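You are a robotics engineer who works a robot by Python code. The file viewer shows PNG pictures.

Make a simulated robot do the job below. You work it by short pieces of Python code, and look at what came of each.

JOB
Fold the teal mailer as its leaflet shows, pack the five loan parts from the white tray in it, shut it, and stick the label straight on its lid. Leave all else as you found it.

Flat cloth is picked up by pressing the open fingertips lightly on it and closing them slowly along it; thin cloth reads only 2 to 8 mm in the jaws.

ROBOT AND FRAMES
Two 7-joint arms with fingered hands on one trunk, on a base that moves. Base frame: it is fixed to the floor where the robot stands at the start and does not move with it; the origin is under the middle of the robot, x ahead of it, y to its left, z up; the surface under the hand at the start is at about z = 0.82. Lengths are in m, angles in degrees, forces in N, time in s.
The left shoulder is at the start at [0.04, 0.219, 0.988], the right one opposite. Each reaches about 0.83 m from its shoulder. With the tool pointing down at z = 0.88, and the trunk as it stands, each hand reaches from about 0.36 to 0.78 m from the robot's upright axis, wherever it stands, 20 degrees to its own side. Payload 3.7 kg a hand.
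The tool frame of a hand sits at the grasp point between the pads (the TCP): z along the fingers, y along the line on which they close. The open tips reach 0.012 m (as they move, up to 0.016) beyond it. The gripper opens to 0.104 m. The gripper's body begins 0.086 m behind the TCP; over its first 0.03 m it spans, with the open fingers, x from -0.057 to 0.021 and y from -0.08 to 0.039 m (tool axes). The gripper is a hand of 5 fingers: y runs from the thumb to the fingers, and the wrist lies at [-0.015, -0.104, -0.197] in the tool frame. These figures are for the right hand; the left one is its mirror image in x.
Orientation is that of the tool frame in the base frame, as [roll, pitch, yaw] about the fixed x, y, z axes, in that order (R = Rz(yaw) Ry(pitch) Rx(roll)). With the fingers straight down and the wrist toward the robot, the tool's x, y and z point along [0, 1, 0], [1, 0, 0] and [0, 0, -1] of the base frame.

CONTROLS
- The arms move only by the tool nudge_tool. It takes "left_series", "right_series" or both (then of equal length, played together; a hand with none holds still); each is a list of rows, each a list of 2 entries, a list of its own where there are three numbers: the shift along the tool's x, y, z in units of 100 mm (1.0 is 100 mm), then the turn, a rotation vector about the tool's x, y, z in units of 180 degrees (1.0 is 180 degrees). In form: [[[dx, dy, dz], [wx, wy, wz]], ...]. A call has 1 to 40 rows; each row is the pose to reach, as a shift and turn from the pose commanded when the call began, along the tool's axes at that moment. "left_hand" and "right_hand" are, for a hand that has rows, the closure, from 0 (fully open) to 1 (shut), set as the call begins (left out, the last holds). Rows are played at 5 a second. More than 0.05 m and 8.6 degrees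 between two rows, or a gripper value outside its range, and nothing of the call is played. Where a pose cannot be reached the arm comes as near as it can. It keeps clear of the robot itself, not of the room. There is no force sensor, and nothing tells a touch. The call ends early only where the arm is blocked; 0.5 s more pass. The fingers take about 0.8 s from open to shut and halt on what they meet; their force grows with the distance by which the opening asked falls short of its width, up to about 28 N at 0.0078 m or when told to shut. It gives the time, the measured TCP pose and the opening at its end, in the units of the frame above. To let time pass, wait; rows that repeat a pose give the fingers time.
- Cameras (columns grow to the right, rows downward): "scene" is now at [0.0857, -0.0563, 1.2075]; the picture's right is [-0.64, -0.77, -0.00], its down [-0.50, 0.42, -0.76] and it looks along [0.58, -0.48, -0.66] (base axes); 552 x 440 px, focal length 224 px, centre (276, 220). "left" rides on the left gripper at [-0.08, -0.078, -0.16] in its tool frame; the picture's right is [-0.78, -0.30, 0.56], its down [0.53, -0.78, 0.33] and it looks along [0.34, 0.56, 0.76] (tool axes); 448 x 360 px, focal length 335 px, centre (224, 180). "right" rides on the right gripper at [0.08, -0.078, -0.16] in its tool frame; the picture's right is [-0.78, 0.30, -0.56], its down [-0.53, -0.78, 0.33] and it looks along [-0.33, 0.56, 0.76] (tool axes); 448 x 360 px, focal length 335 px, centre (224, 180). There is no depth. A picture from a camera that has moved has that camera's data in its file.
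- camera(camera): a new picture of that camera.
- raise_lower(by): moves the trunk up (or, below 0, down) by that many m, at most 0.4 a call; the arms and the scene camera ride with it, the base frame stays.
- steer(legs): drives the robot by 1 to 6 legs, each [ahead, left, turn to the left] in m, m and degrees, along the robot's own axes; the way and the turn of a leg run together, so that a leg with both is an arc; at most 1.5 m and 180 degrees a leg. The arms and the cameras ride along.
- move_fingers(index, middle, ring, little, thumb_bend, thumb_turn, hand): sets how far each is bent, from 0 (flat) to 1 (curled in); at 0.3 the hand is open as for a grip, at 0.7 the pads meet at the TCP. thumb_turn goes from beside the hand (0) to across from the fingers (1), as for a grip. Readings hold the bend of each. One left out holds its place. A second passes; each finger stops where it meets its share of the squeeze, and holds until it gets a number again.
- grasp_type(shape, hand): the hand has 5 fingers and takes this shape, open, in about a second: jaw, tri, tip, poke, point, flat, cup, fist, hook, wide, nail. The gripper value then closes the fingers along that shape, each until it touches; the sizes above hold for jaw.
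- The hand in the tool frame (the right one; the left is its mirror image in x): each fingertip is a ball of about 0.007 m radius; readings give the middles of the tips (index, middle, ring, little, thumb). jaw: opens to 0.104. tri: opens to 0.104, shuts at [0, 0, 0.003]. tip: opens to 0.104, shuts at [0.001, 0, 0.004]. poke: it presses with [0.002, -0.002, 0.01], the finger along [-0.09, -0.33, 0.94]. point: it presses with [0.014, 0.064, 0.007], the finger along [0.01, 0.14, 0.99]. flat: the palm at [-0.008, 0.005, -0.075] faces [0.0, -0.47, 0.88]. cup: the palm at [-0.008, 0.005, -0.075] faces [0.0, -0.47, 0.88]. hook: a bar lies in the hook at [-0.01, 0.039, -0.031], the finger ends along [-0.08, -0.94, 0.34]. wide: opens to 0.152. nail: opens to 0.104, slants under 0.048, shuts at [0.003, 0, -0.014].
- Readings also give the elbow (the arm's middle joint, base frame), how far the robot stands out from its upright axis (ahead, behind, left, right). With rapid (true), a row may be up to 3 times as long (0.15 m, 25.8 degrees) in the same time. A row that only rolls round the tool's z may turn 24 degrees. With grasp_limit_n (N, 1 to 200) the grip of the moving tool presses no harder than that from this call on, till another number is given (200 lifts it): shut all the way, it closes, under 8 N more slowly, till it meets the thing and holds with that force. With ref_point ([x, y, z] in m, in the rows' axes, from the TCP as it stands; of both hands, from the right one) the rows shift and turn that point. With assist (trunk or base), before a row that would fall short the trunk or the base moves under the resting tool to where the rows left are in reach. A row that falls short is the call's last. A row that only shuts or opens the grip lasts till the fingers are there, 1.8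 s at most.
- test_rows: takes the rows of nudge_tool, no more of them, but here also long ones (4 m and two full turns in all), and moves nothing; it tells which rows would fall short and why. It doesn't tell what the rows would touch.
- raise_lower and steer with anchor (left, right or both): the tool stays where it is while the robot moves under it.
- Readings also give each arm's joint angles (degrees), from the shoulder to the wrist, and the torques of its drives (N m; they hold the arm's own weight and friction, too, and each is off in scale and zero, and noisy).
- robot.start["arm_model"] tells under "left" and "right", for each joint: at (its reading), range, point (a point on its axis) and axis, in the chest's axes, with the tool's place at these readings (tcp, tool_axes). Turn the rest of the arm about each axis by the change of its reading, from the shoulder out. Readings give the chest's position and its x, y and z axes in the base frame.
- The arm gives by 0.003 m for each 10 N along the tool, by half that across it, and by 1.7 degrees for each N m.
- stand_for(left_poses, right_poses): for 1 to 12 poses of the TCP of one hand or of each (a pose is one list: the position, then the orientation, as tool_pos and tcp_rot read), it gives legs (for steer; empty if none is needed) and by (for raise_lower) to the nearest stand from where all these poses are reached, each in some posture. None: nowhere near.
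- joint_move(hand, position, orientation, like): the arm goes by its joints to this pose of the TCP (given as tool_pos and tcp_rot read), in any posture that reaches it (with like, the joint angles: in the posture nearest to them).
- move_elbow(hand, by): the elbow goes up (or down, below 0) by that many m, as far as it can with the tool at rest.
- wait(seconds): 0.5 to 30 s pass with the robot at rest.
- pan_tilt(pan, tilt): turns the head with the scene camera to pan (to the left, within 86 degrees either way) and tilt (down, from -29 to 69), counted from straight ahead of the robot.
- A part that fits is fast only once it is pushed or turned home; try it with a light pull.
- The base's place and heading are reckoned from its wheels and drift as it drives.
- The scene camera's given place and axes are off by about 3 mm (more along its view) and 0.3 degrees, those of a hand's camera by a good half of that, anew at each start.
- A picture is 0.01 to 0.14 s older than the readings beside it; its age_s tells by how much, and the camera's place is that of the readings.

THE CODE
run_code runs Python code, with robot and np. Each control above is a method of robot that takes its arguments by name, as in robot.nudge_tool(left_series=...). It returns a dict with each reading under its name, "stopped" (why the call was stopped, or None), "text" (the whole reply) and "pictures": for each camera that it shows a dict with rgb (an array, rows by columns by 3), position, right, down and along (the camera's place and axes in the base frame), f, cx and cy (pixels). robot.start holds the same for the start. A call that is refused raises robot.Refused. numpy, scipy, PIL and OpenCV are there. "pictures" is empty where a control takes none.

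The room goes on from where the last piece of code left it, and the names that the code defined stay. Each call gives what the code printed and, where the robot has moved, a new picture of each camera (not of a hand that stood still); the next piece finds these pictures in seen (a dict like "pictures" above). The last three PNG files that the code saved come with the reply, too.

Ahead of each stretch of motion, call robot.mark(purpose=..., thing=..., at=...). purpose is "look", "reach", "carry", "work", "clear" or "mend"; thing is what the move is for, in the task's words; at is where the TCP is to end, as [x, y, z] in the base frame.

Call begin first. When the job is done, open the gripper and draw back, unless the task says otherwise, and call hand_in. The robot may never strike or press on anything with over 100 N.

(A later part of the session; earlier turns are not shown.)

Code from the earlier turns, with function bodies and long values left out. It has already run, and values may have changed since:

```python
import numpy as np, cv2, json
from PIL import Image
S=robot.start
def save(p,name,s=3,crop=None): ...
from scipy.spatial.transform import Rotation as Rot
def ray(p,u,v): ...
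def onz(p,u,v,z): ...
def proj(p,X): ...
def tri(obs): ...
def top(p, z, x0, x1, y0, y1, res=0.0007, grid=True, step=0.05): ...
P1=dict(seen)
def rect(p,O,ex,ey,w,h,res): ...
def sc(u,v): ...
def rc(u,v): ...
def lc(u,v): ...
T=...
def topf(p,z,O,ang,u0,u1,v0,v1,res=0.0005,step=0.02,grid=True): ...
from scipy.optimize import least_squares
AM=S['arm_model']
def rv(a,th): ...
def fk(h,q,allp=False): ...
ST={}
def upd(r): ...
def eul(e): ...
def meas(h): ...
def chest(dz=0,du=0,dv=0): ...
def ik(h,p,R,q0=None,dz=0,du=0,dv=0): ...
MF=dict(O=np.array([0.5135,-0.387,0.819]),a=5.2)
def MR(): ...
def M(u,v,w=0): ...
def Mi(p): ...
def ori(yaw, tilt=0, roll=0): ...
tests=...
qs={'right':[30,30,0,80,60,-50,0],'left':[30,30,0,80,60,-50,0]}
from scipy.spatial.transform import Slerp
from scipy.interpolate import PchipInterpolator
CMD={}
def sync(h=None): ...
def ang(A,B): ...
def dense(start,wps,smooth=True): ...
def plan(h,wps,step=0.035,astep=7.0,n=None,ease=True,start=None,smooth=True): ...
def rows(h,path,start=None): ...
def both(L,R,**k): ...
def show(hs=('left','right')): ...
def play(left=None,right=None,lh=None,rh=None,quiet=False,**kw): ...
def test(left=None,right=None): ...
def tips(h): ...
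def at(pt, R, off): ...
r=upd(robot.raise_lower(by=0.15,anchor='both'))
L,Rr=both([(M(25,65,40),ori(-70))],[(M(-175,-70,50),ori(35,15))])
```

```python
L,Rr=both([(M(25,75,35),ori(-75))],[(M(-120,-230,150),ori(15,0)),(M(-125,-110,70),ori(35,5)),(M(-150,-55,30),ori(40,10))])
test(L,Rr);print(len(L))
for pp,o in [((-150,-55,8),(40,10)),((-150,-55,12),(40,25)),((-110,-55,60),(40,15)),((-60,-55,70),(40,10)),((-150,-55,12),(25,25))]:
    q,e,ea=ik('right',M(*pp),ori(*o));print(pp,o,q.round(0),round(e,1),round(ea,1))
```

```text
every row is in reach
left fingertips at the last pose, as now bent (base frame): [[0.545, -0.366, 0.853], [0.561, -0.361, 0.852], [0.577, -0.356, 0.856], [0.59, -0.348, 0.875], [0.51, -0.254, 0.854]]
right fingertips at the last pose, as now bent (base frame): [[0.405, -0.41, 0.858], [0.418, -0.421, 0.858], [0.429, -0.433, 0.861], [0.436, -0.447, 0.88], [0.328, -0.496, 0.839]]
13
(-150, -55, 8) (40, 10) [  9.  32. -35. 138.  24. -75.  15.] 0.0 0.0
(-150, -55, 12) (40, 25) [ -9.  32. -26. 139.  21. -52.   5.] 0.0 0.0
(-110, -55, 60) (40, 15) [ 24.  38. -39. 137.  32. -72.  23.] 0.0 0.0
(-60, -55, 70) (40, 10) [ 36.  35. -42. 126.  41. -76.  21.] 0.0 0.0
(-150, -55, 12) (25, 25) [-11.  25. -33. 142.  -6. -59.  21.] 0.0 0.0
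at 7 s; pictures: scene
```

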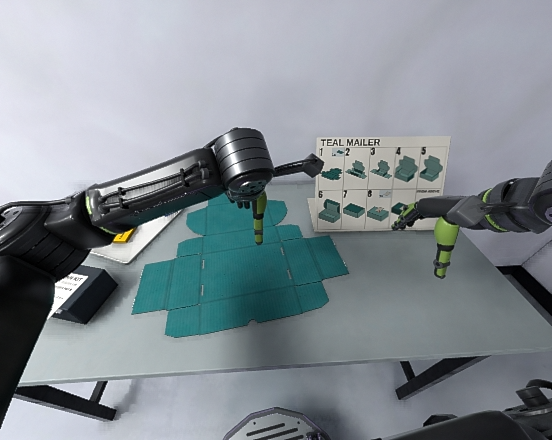

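```python
robot.mark(purpose="reach",thing="front wall of the teal mailer",at=M(-150,-55,30).tolist())
r=upd(robot.grasp_type(shape='nail',hand='right'));print(ST['right_bend'],ST['right_fingertips'])
r=play(L,Rr,lh=0.25,rh=0.62)
print(ST['right_bend'],ST['right_fingertips']);print(ST['left_bend'],ST['left_fingertips'])
print(tips('left').round(1),tips('right').round(1))
r=upd(robot.pan_tilt(pan=2,tilt=50))
P2={c:robot.camera(camera=c)['pictures'][c] for c in('scene','left','right')}
save(P2['scene'],'a.png',3);save(P2['right'],'b.png',3);save(P2['left'],'c.png',3)
```

```text
[0.31, 0.92, 0.93, 0.92, 0.3, 0.97] [[0.0001, 0.0578, 0.0028], [-0.0092, -0.0047, -0.0458], [-0.0245, -0.0079, -0.0519], [-0.0373, -0.0085, -0.0557], [0.0007, -0.0587, 0.0015]]
left M [23.8 76.7 36.7] err [-1.2  1.7  1.7] aerr 0.1 gap 0.0782 q [69.9, 33.6, -74.6, 85.0, 91.0, -59.3, -30.7] tq [13.62, 1.74, 8.0, 3.38, 0.39, 0.64, -0.17]
right M [-149.5  -55.3   31.2] err [ 0.5 -0.3  1.2] aerr 0.4 gap 0.0408 q [23.1, 41.3, -47.3, 140.9, 26.9, -73.7, 29.3] tq [7.76, 2.14, 4.33, 3.51, -0.42, 0.86, 0.03]
[0.65, 0.93, 0.95, 0.96, 0.43, 1.0] [[0.0016, 0.0273, -0.0142], [-0.0089, -0.0042, -0.0473], [-0.0254, -0.0077, -0.0546], [-0.0357, -0.0075, -0.062], [0.0008, -0.0284, -0.0142]]
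[0.4, 0.4, 0.4, 0.4, 0.4, 0.99] [[-0.0057, 0.046, 0.0042], [0.0101, 0.0455, 0.0042], [0.0273, 0.0467, -0.0001], [0.0417, 0.0471, -0.0134], [-0.0002, -0.0469, 0.0028]]
[[ 30.3  30.8  32.6]
 [ 45.5  35.3  32.6]
 [ 62.4  38.7  36.9]
 [ 76.4  42.1  50.2]
 [ 11.4 121.9  33.8]] [[-132.   -38.3   50. ]
 [-153.5  -70.1   77. ]
 [-146.5  -85.7   83.6]
 [-140.7  -94.3   91. ]
 [-173.3  -74.3   40.1]]
at 14 s; pictures: scene, right, left, a.png, b.png, c.png
```

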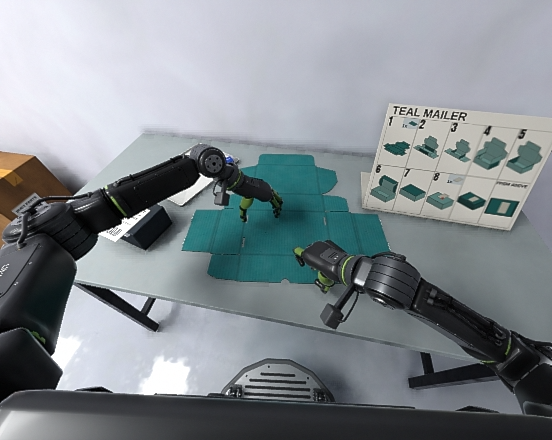

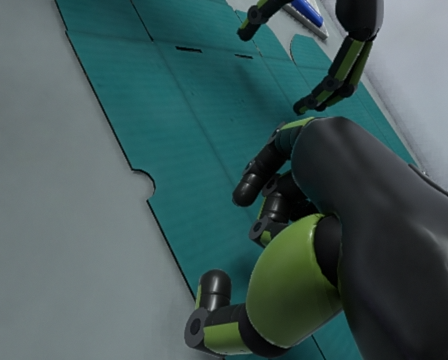

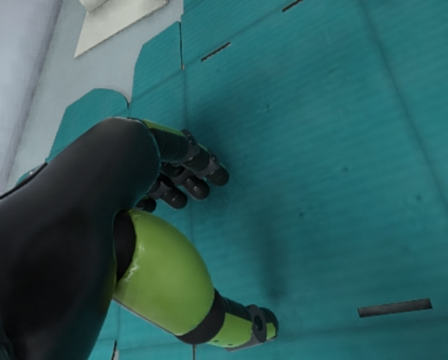

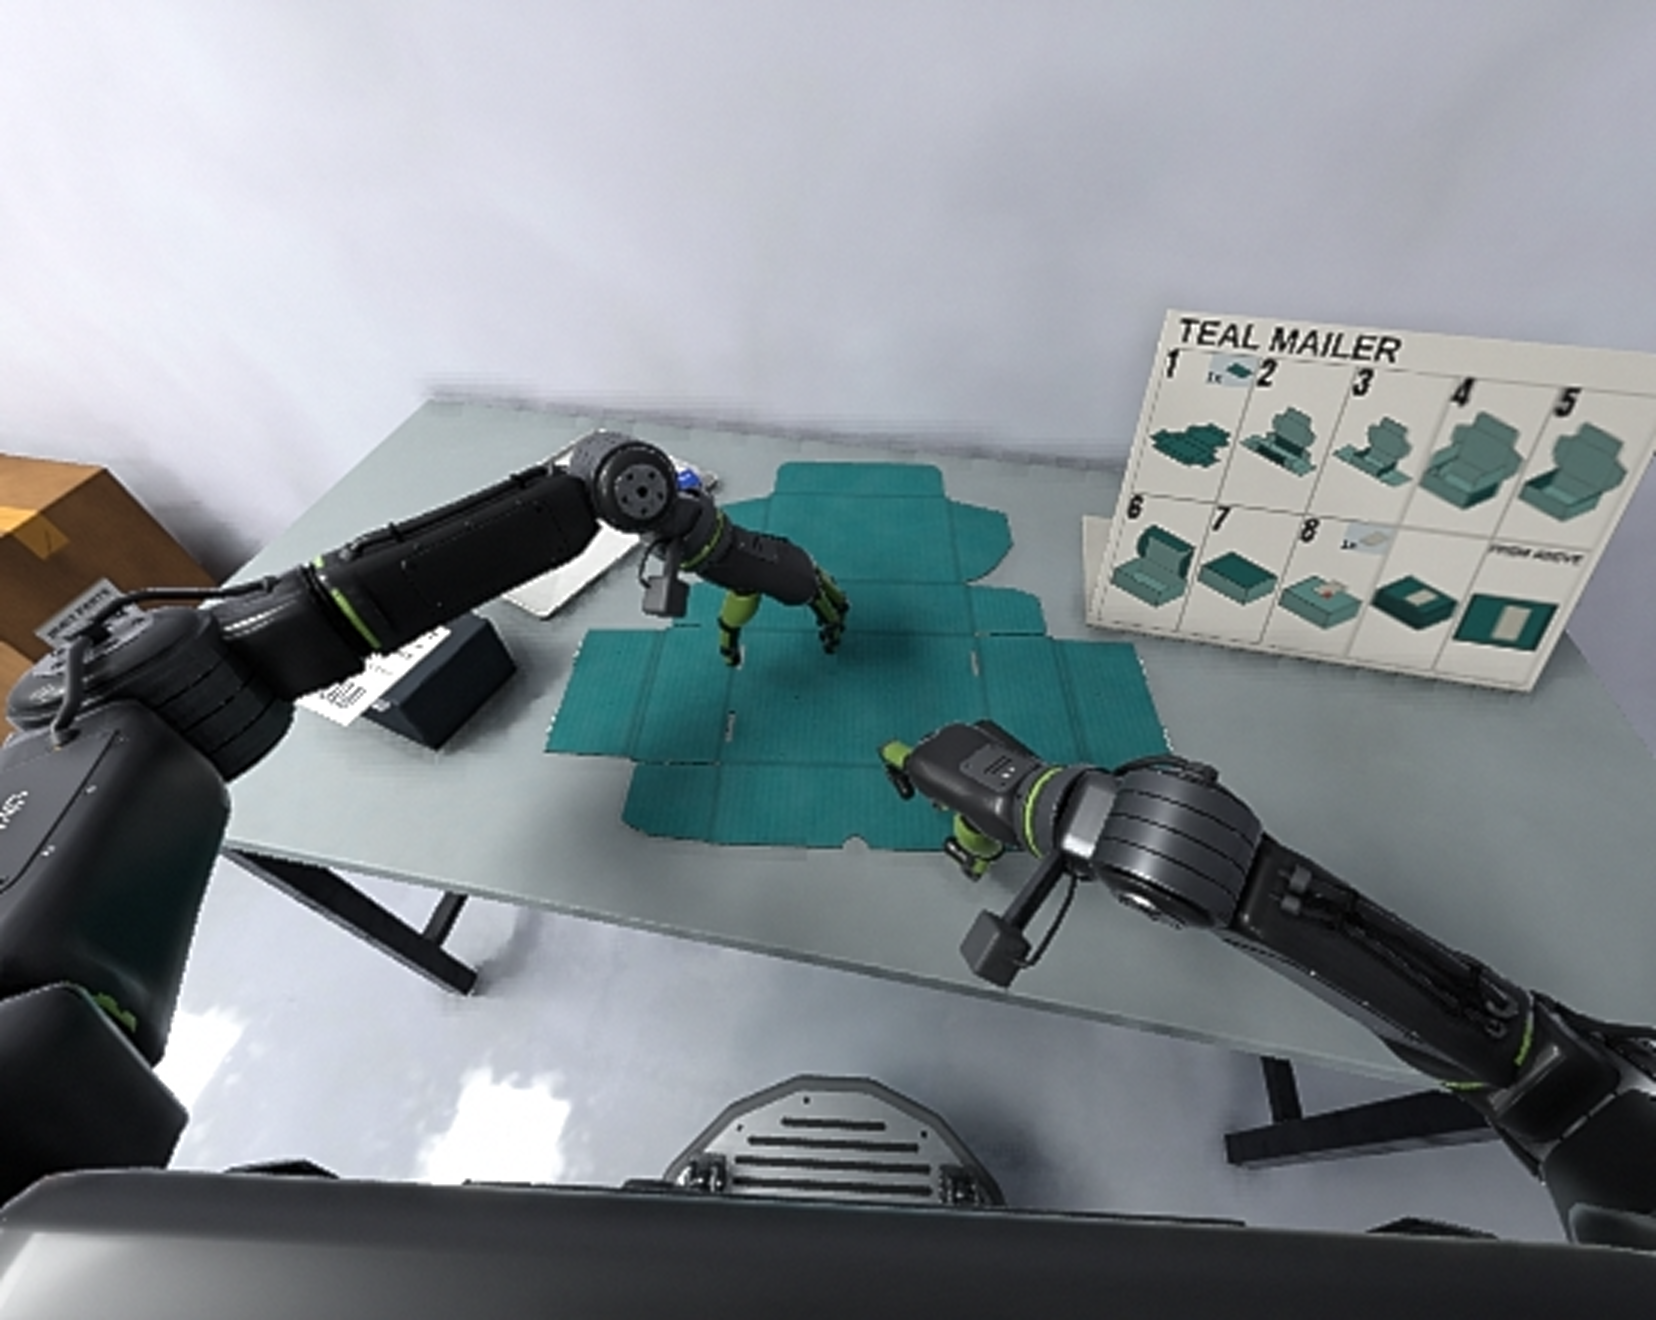

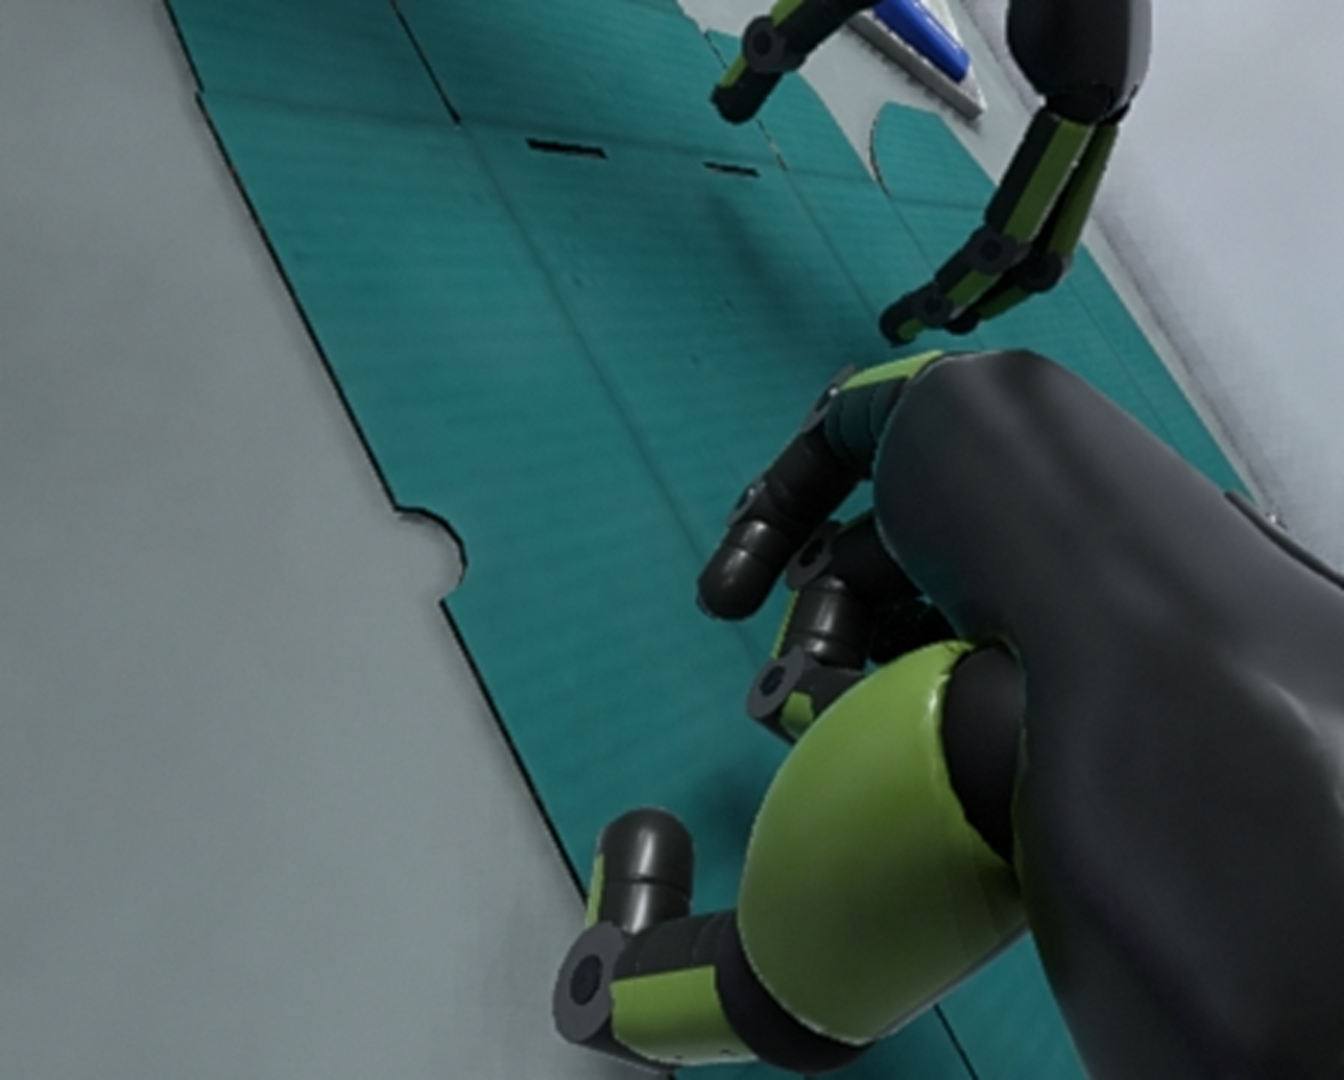

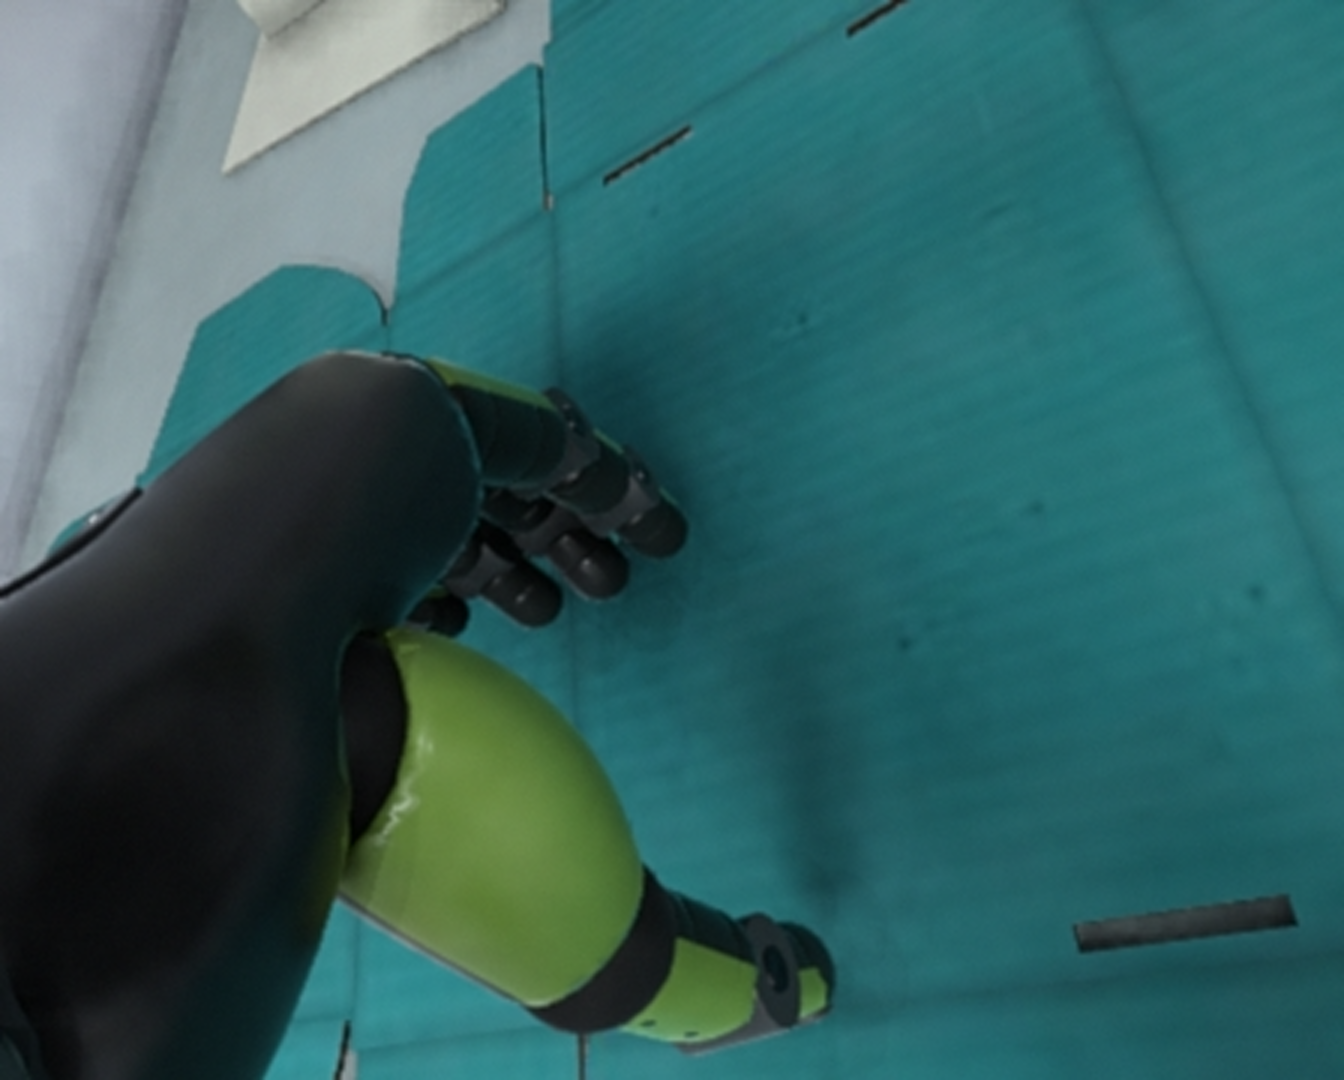

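```python
def toolpt(p,h,u,v,xplane,pose=None):
    P_,R_=pose or meas(h);o,d=ray(p,u,v);o=R_.T@(o-P_);d=R_.T@d
    return (o+d*(xplane-o[0])/d[0])*1000
p=P2['right'];P_,R_=meas('right')
print('tips px',[ (proj(p,P_+R_@np.array(t))*3).round() for t in ST['right_fingertips']])
print('thumb IP',toolpt(p,'right',587/3,980/3,0.009),'idx DIP',toolpt(p,'right',748/3,505/3,0.009),'idx PIP',toolpt(p,'right',825/3,405/3,0.009),'nail',toolpt(p,'right',701/3,603/3,0.002))
P_,R_=meas('left')
print('left tips in right cam',[ (proj(p,P_+R_@np.array(t))*3).round() for t in ST['left_fingertips']])
for nm,uv in dict(thIP=(764,43),iDIP=(935,305),iPIP=(990,250),iMCP=(1085,100)).items(): print(nm,toolpt(p,'left',uv[0]/3,uv[1]/3,-0.009 if nm=='thIP' else -0.013).round(1))
a=cv2.resize(p['rgb'][0:130,220:370],None,fx=7,fy=7,interpolation=cv2.INTER_CUBIC)
b=cv2.resize(p['rgb'][150:360,175:290],None,fx=910/210,fy=910/210,interpolation=cv2.INTER_CUBIC)
im=np.hstack([a,b[:910]]);im=(255*(im/255.)**0.6).astype(np.uint8);Image.fromarray(im).save('a.png')
def topM(p,w,u0,u1,v0,v1,res=0.0005,step=0.02): return topf(p,MF['O'][2]+w/1000,MF['O'],MF['a'],u0/1000,u1/1000,v0/1000,v1/1000,res,step)
Image.fromarray(np.hstack([topM(P2['right'],1.5,-200,180,-140,220),topM(P2['left'],1.5,-200,180,-220,140)])).save('b.png')
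Image.fromarray(topM(P2['scene'],1.5,-280,400,-320,320)).save('c.png')
```

```text
tips px [array([733., 591.]), array([858., 727.]), array([964., 789.]), array([1049.,  811.]), array([646., 867.])]
thumb IP [  9.         -49.75728062 -22.85903768] idx DIP [  9.          39.95075168 -22.70207707] idx PIP [  9.          57.11962476 -39.28495242] nail [ 2.         27.79605477 -3.69377627]
left tips in right cam [array([893., 325.]), array([907., 312.]), array([934., 296.]), array([975., 265.]), array([733., 102.])]
thIP [ -9.  -49.  -21.1]
iDIP [-13.   49.8 -14.1]
iPIP [-13.   47.2 -37.9]
iMCP [-13.   31.5 -82.4]
at 14 s; pictures: a.png, b.png, c.png
```

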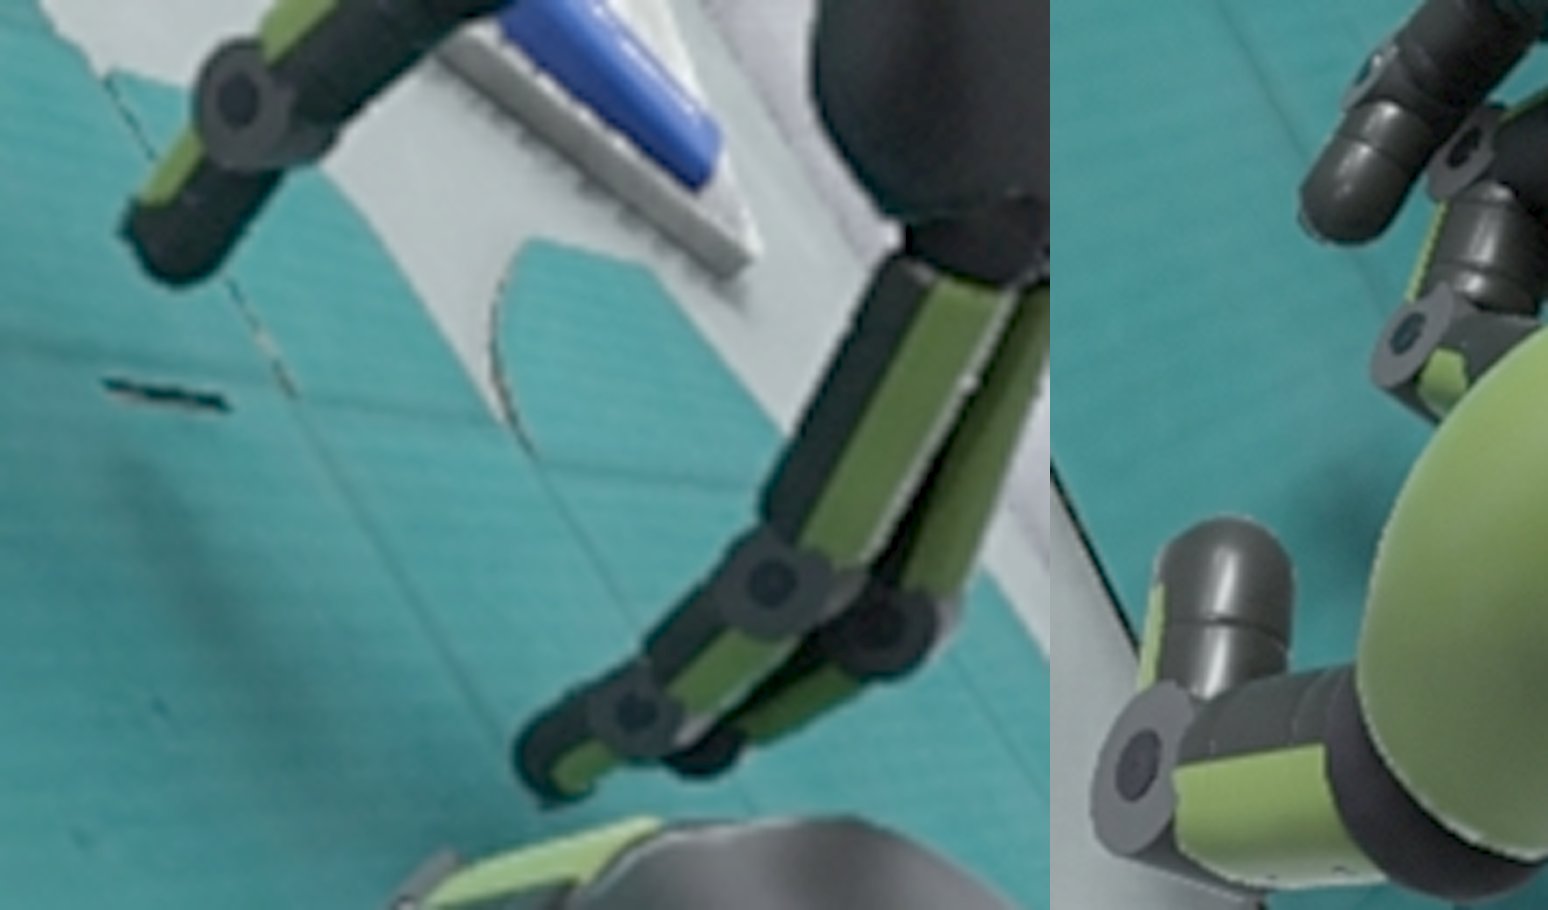

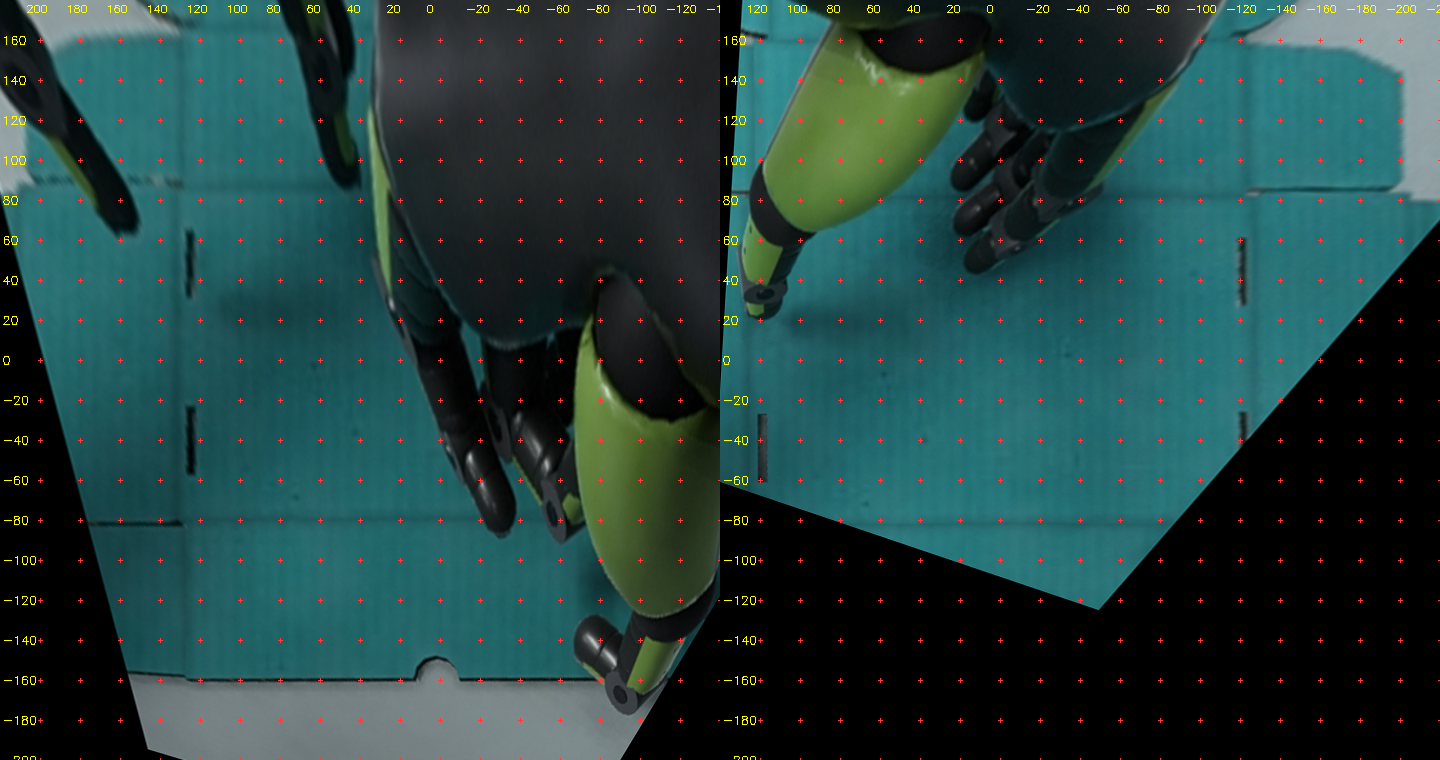

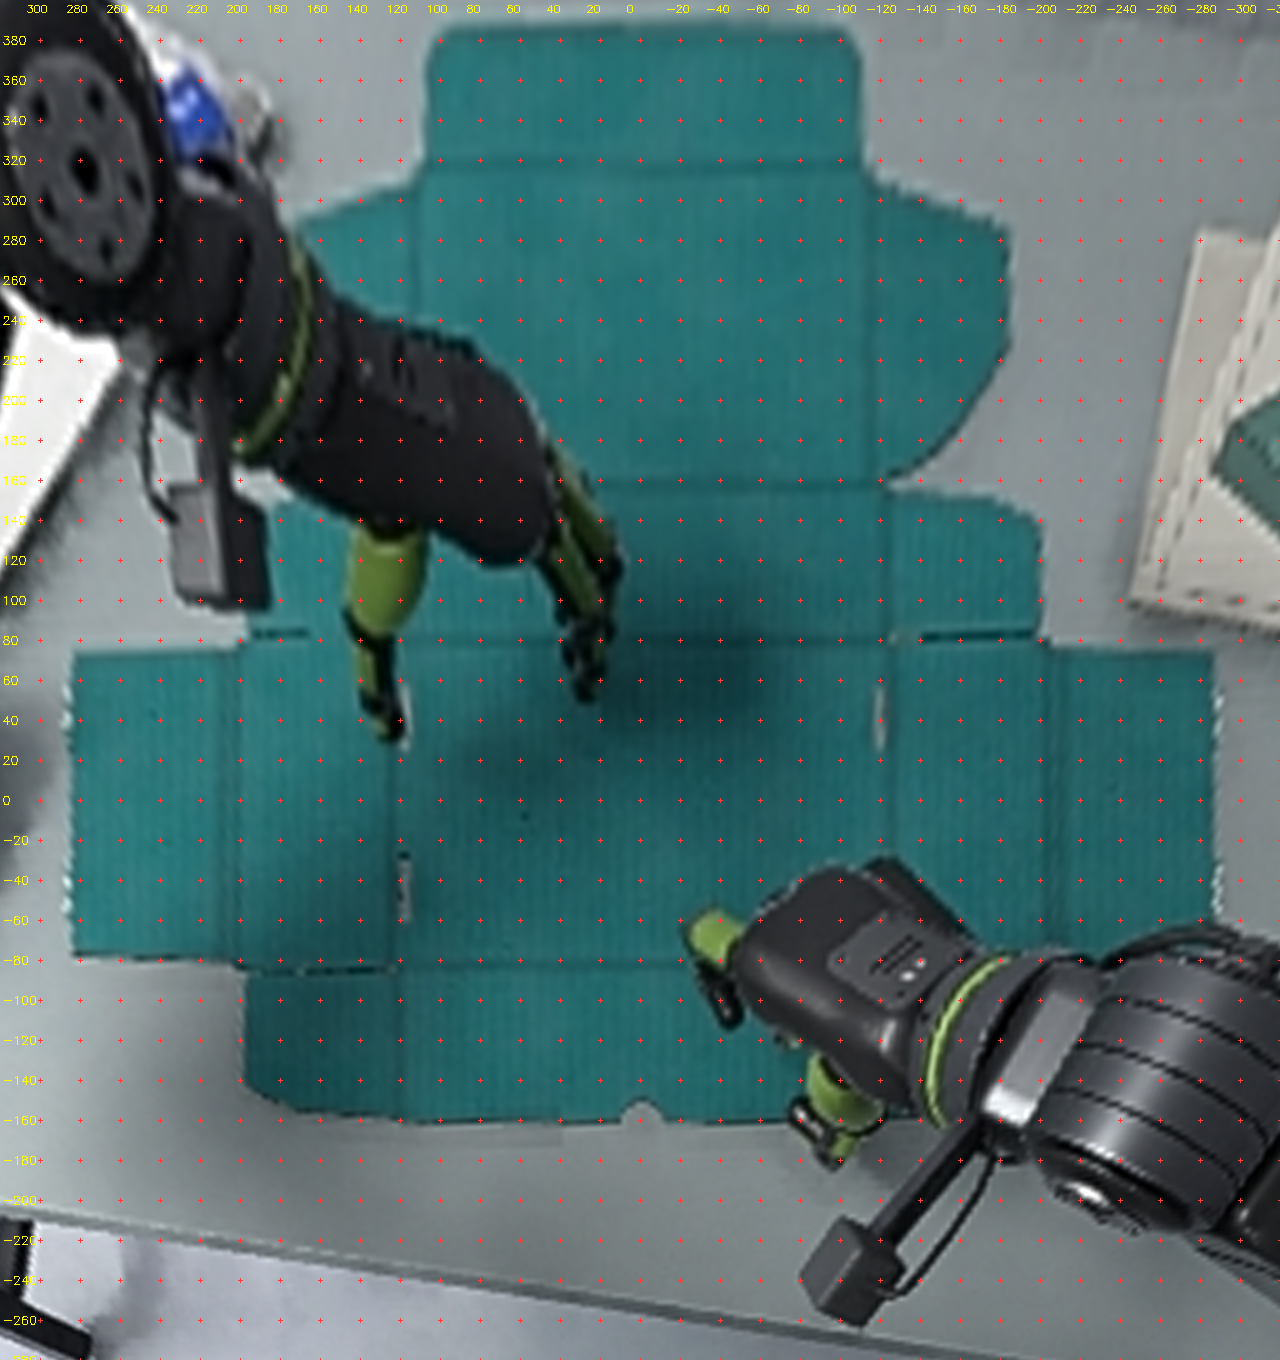

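```python
sync()
NAIL=np.array([0.0008,-0.0265,-0.0035])
Rn=ori(28,8)
robot.mark(purpose="reach",thing="front wall of the teal mailer",at=at(M(-170,-62,2),Rn,NAIL)[0].tolist())
L,Rr=both([(M(22,68,11.5),ori(-75))],[at(M(-170,-62,12),Rn,NAIL),at(M(-170,-62,2),Rn,NAIL)],step=0.008,astep=4)
test(L,Rr)
r=play(L,Rr)
print(ST['left_fingertips'],ST['right_fingertips']);print(tips('left').round(1),tips('right').round(1))
```

```text
every row is in reach
left fingertips at the last pose, as now bent (base frame): [[0.539, -0.363, 0.827], [0.555, -0.357, 0.827], [0.571, -0.353, 0.831], [0.585, -0.347, 0.845], [0.513, -0.274, 0.828]]
right fingertips at the last pose, as now bent (base frame): [[0.391, -0.434, 0.84], [0.367, -0.463, 0.868], [0.373, -0.478, 0.876], [0.377, -0.488, 0.882], [0.346, -0.465, 0.833]]
left M [22.5 67.4 16.5] err [ 0.5 -0.6  5. ] aerr 0.9 gap 0.0773 q [67.6, 32.3, -75.1, 84.0, 89.3, -56.8, -31.2] tq [10.37, 1.68, 5.51, 2.77, -0.05, 0.36, -0.22]
right M [-147.1  -49.3    3.7] err [-1.   0.9  1.5] aerr 0.2 gap 0.0408 q [19.3, 34.2, -50.6, 138.3, 12.5, -81.7, 38.1] tq [7.43, 1.0, 3.85, 4.05, -0.51, 0.76, 0.02]
[[-0.0057, 0.046, 0.0042], [0.0107, 0.0446, 0.0036], [0.0273, 0.0467, -0.0001], [0.0417, 0.0471, -0.0134], [-0.0002, -0.0469, 0.0028]] [[0.0016, 0.0273, -0.0142], [-0.0089, -0.0042, -0.0473], [-0.0254, -0.0077, -0.0546], [-0.0357, -0.0075, -0.062], [0.0008, -0.0284, -0.0142]]
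[[ 29.   21.5  12.9]
 [ 44.5  27.1  13.6]
 [ 61.   29.5  17.4]
 [ 74.9  33.   30.8]
 [ 10.1 112.6  13. ]] [[-125.7  -36.1   21.5]
 [-152.2  -62.2   50. ]
 [-148.3  -78.8   56.7]
 [-144.2  -88.3   64. ]
 [-174.   -62.7   13.9]]
at 16 s; pictures: scene, right, left
```

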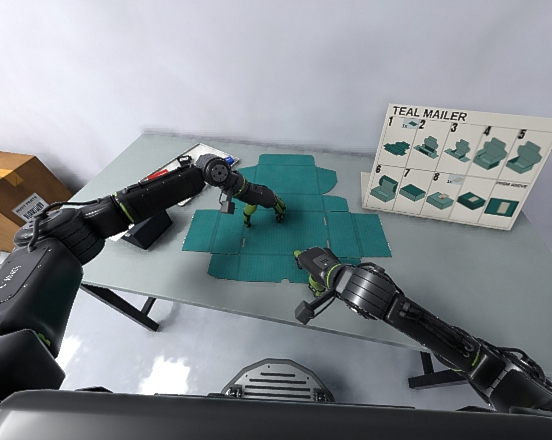

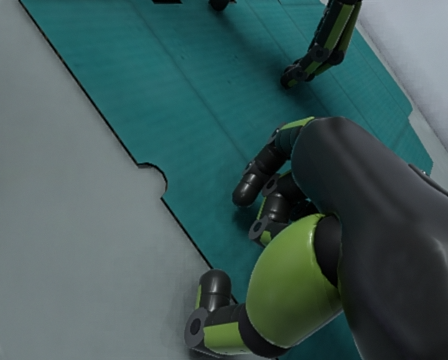

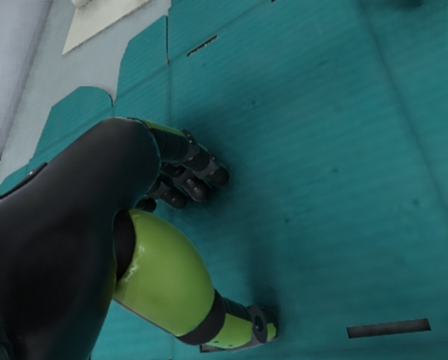

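```python
MF['O']=np.array([0.5135,-0.387,0.8228])
robot.mark(purpose="work",thing="front wall of the teal mailer",at=at(M(-156,-58,8),Rn,NAIL)[0].tolist())
path=plan('right',[at(M(-168,-61.5,-2.3),Rn,NAIL),at(M(-156,-59,-2.3),Rn,NAIL)],step=0.003,smooth=False)
r=play(right=path);print(tips('right').round(1)[[0,4]])
p=robot.camera(camera='right')['pictures']['right'];save(p,'a.png',6,(100,150,300,360))
```

```text
right M [-132.   -45.5   -0.9] err [0.1 1.6 1.2] aerr 0.2 gap 0.0408 q [21.0, 33.1, -50.1, 135.7, 14.0, -81.1, 37.2] tq [7.84, 1.0, 3.93, 4.07, -0.56, 0.78, 0.05]
[[-110.5  -32.3   16.9]
 [-158.9  -59.     9.3]]
at 18 s; pictures: scene, right, left, a.png
```

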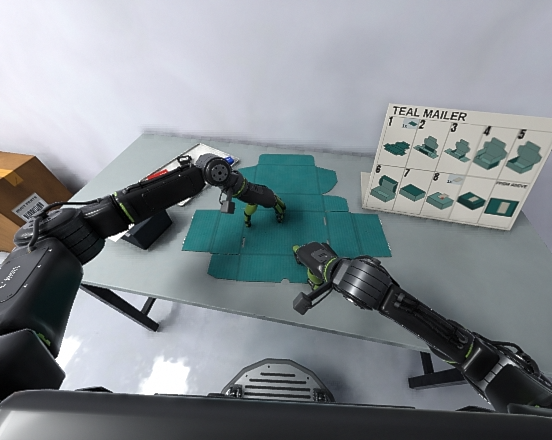

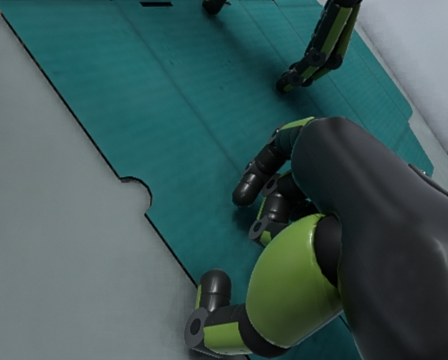

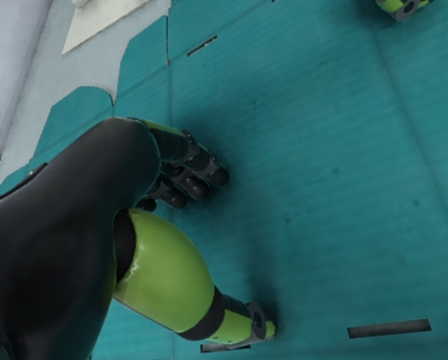

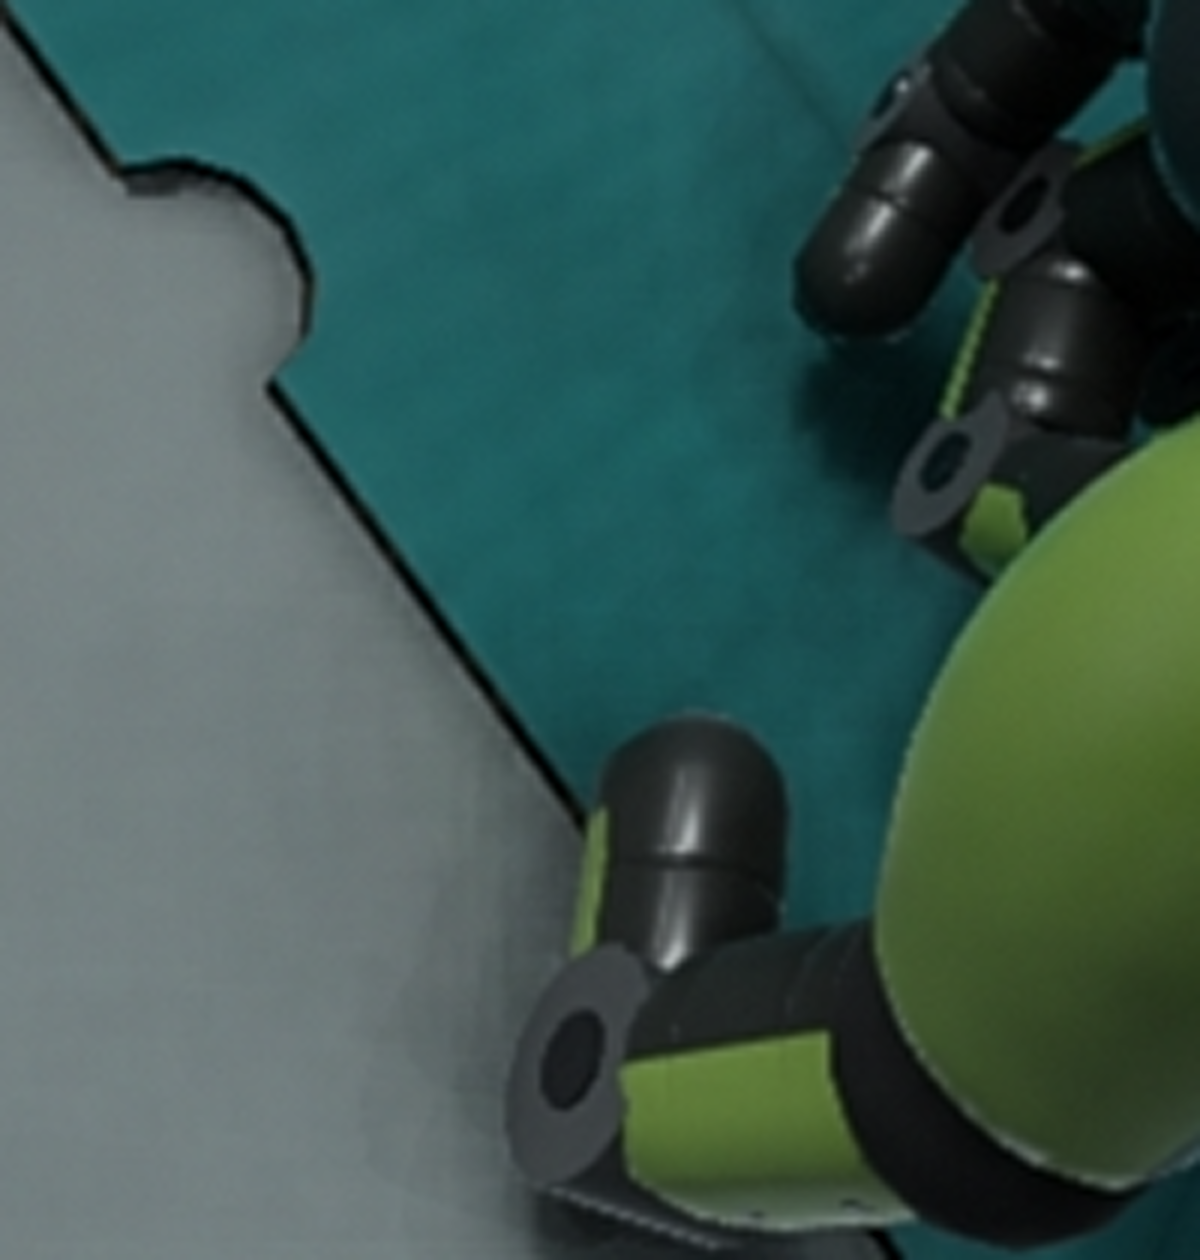

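```python
p3=p
o1=[(P2['right'],399/3,513/3),(p3,100+122/6,150+178/6)]
o2=[(P2['right'],442/3,602/3),(p3,100+270/6,150+383/6)]
for o in(o1,o2):
    X,e=tri(o);print(Mi(X).round(1),e)
for w in(-3,0,1.5,3):
    print(w,[Mi(onz(*o,MF['O'][2]+w/1000)).round(1)[:2] for o in o1+o2])
# slot span with the left camera, now
pl=seen['left']
save(pl,'a.png',3);save(p3,'b.png',3)
```

```text
[-157.1   13.1   -5.2] [array([ 0.5, -0.1]), array([-0.6,  0.2])]
[-157.1   -9.1   -5.2] [array([ 0.5, -0.1]), array([-0.6,  0.3])]
-3 [array([-159.1,   12.1]), array([-158.2,   12.5]), array([-159. ,   -9.7]), array([-158.1,   -9.4])]
0 [array([-161.2,   10.9]), array([-160.2,   11.8]), array([-161.1,  -10.6]), array([-160.1,   -9.6])]
1.5 [array([-162.2,   10.3]), array([-161.2,   11.5]), array([-162.2,  -11.1]), array([-161.1,   -9.7])]
3 [array([-163.3,    9.6]), array([-162.1,   11.2]), array([-163.3,  -11.5]), array([-162. ,   -9.8])]
at 18 s; pictures: a.png, b.png
```

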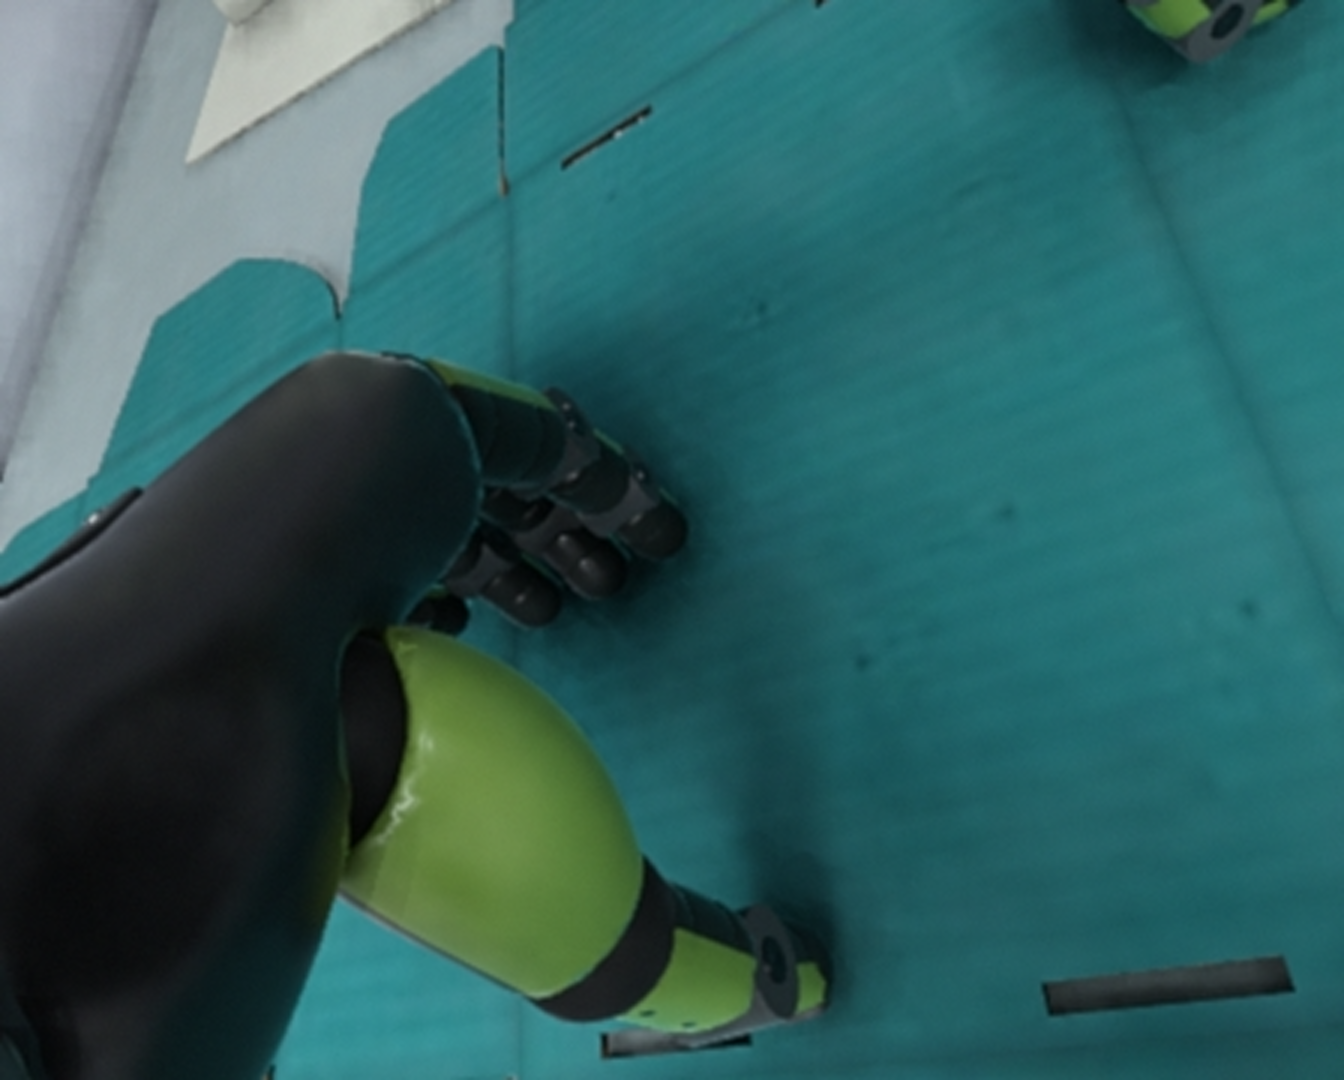

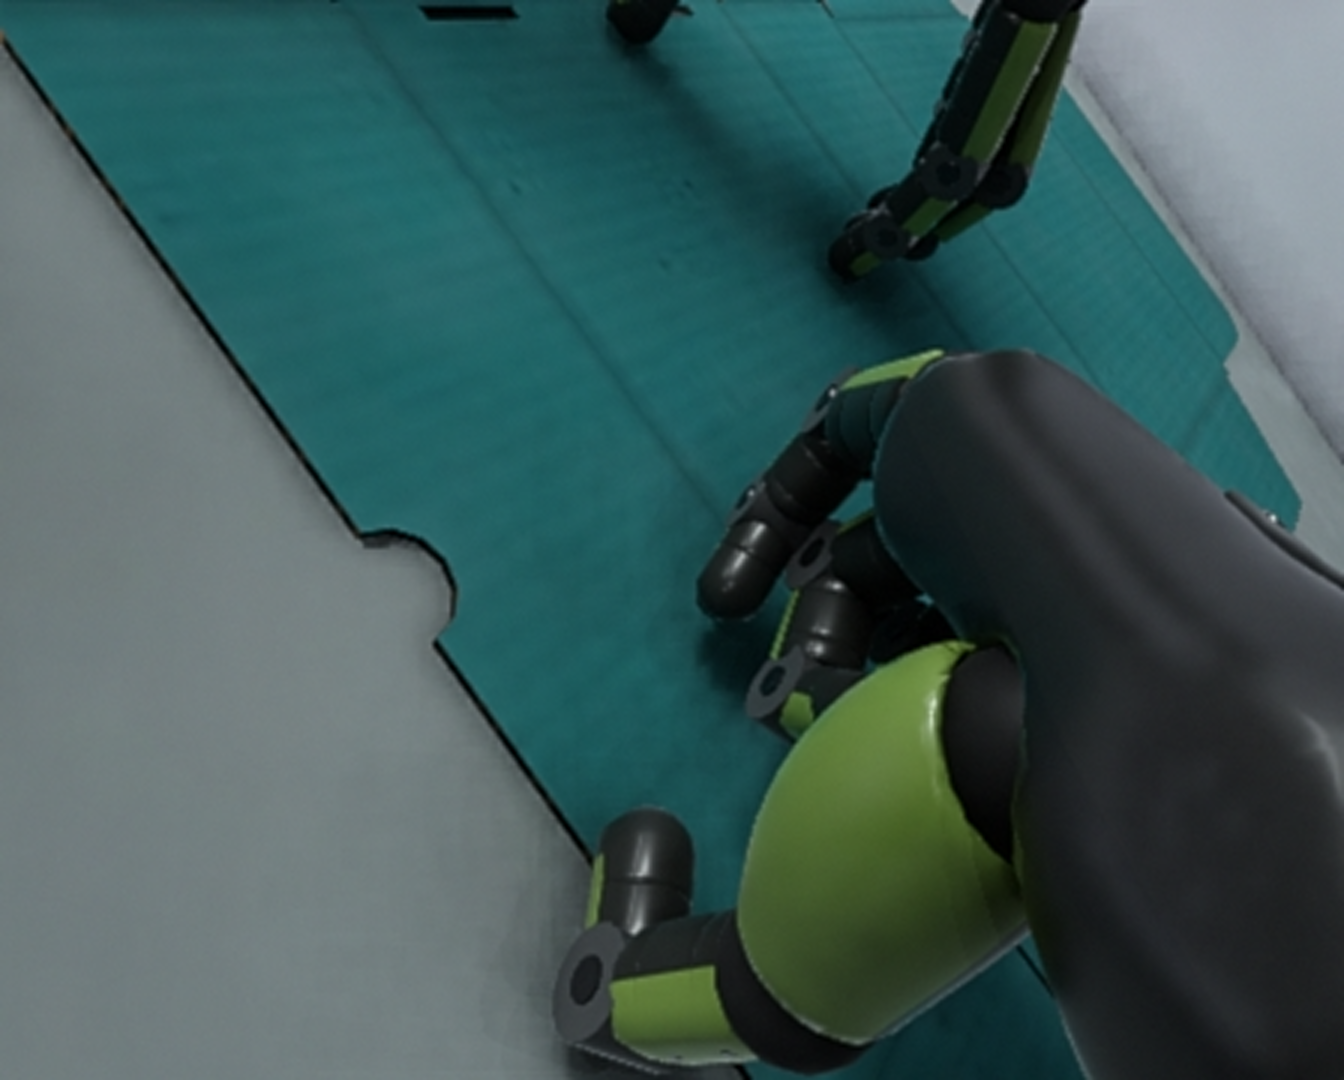

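```python
robot.mark(purpose="mend",thing="front wall of the teal mailer",at=at(M(-169,-62,-7),Rn,NAIL)[0].tolist())
path=plan('right',[at(M(-168,-61.5,-2.5),Rn,NAIL),at(M(-169,-62,-7),Rn,NAIL)],step=0.005)
r=play(right=path);print(tips('right').round(1)[[0,4]],ST['right_fingertips'])
```

```text
right M [-146.   -49.    -5.8] err [-1.   1.2  1. ] aerr 0.4 gap 0.0408 q [18.8, 34.2, -50.7, 137.4, 12.1, -80.7, 37.9] tq [6.61, 1.83, 3.55, 4.18, -0.6, 0.89, 0.04]
[[-124.6  -35.8   12. ]
 [-172.9  -62.4    4.4]] [[0.0016, 0.0273, -0.0142], [-0.0089, -0.0042, -0.0473], [-0.0254, -0.0077, -0.0546], [-0.0357, -0.0075, -0.062], [0.0008, -0.0284, -0.0142]]
at 19 s; pictures: scene, right, left
```

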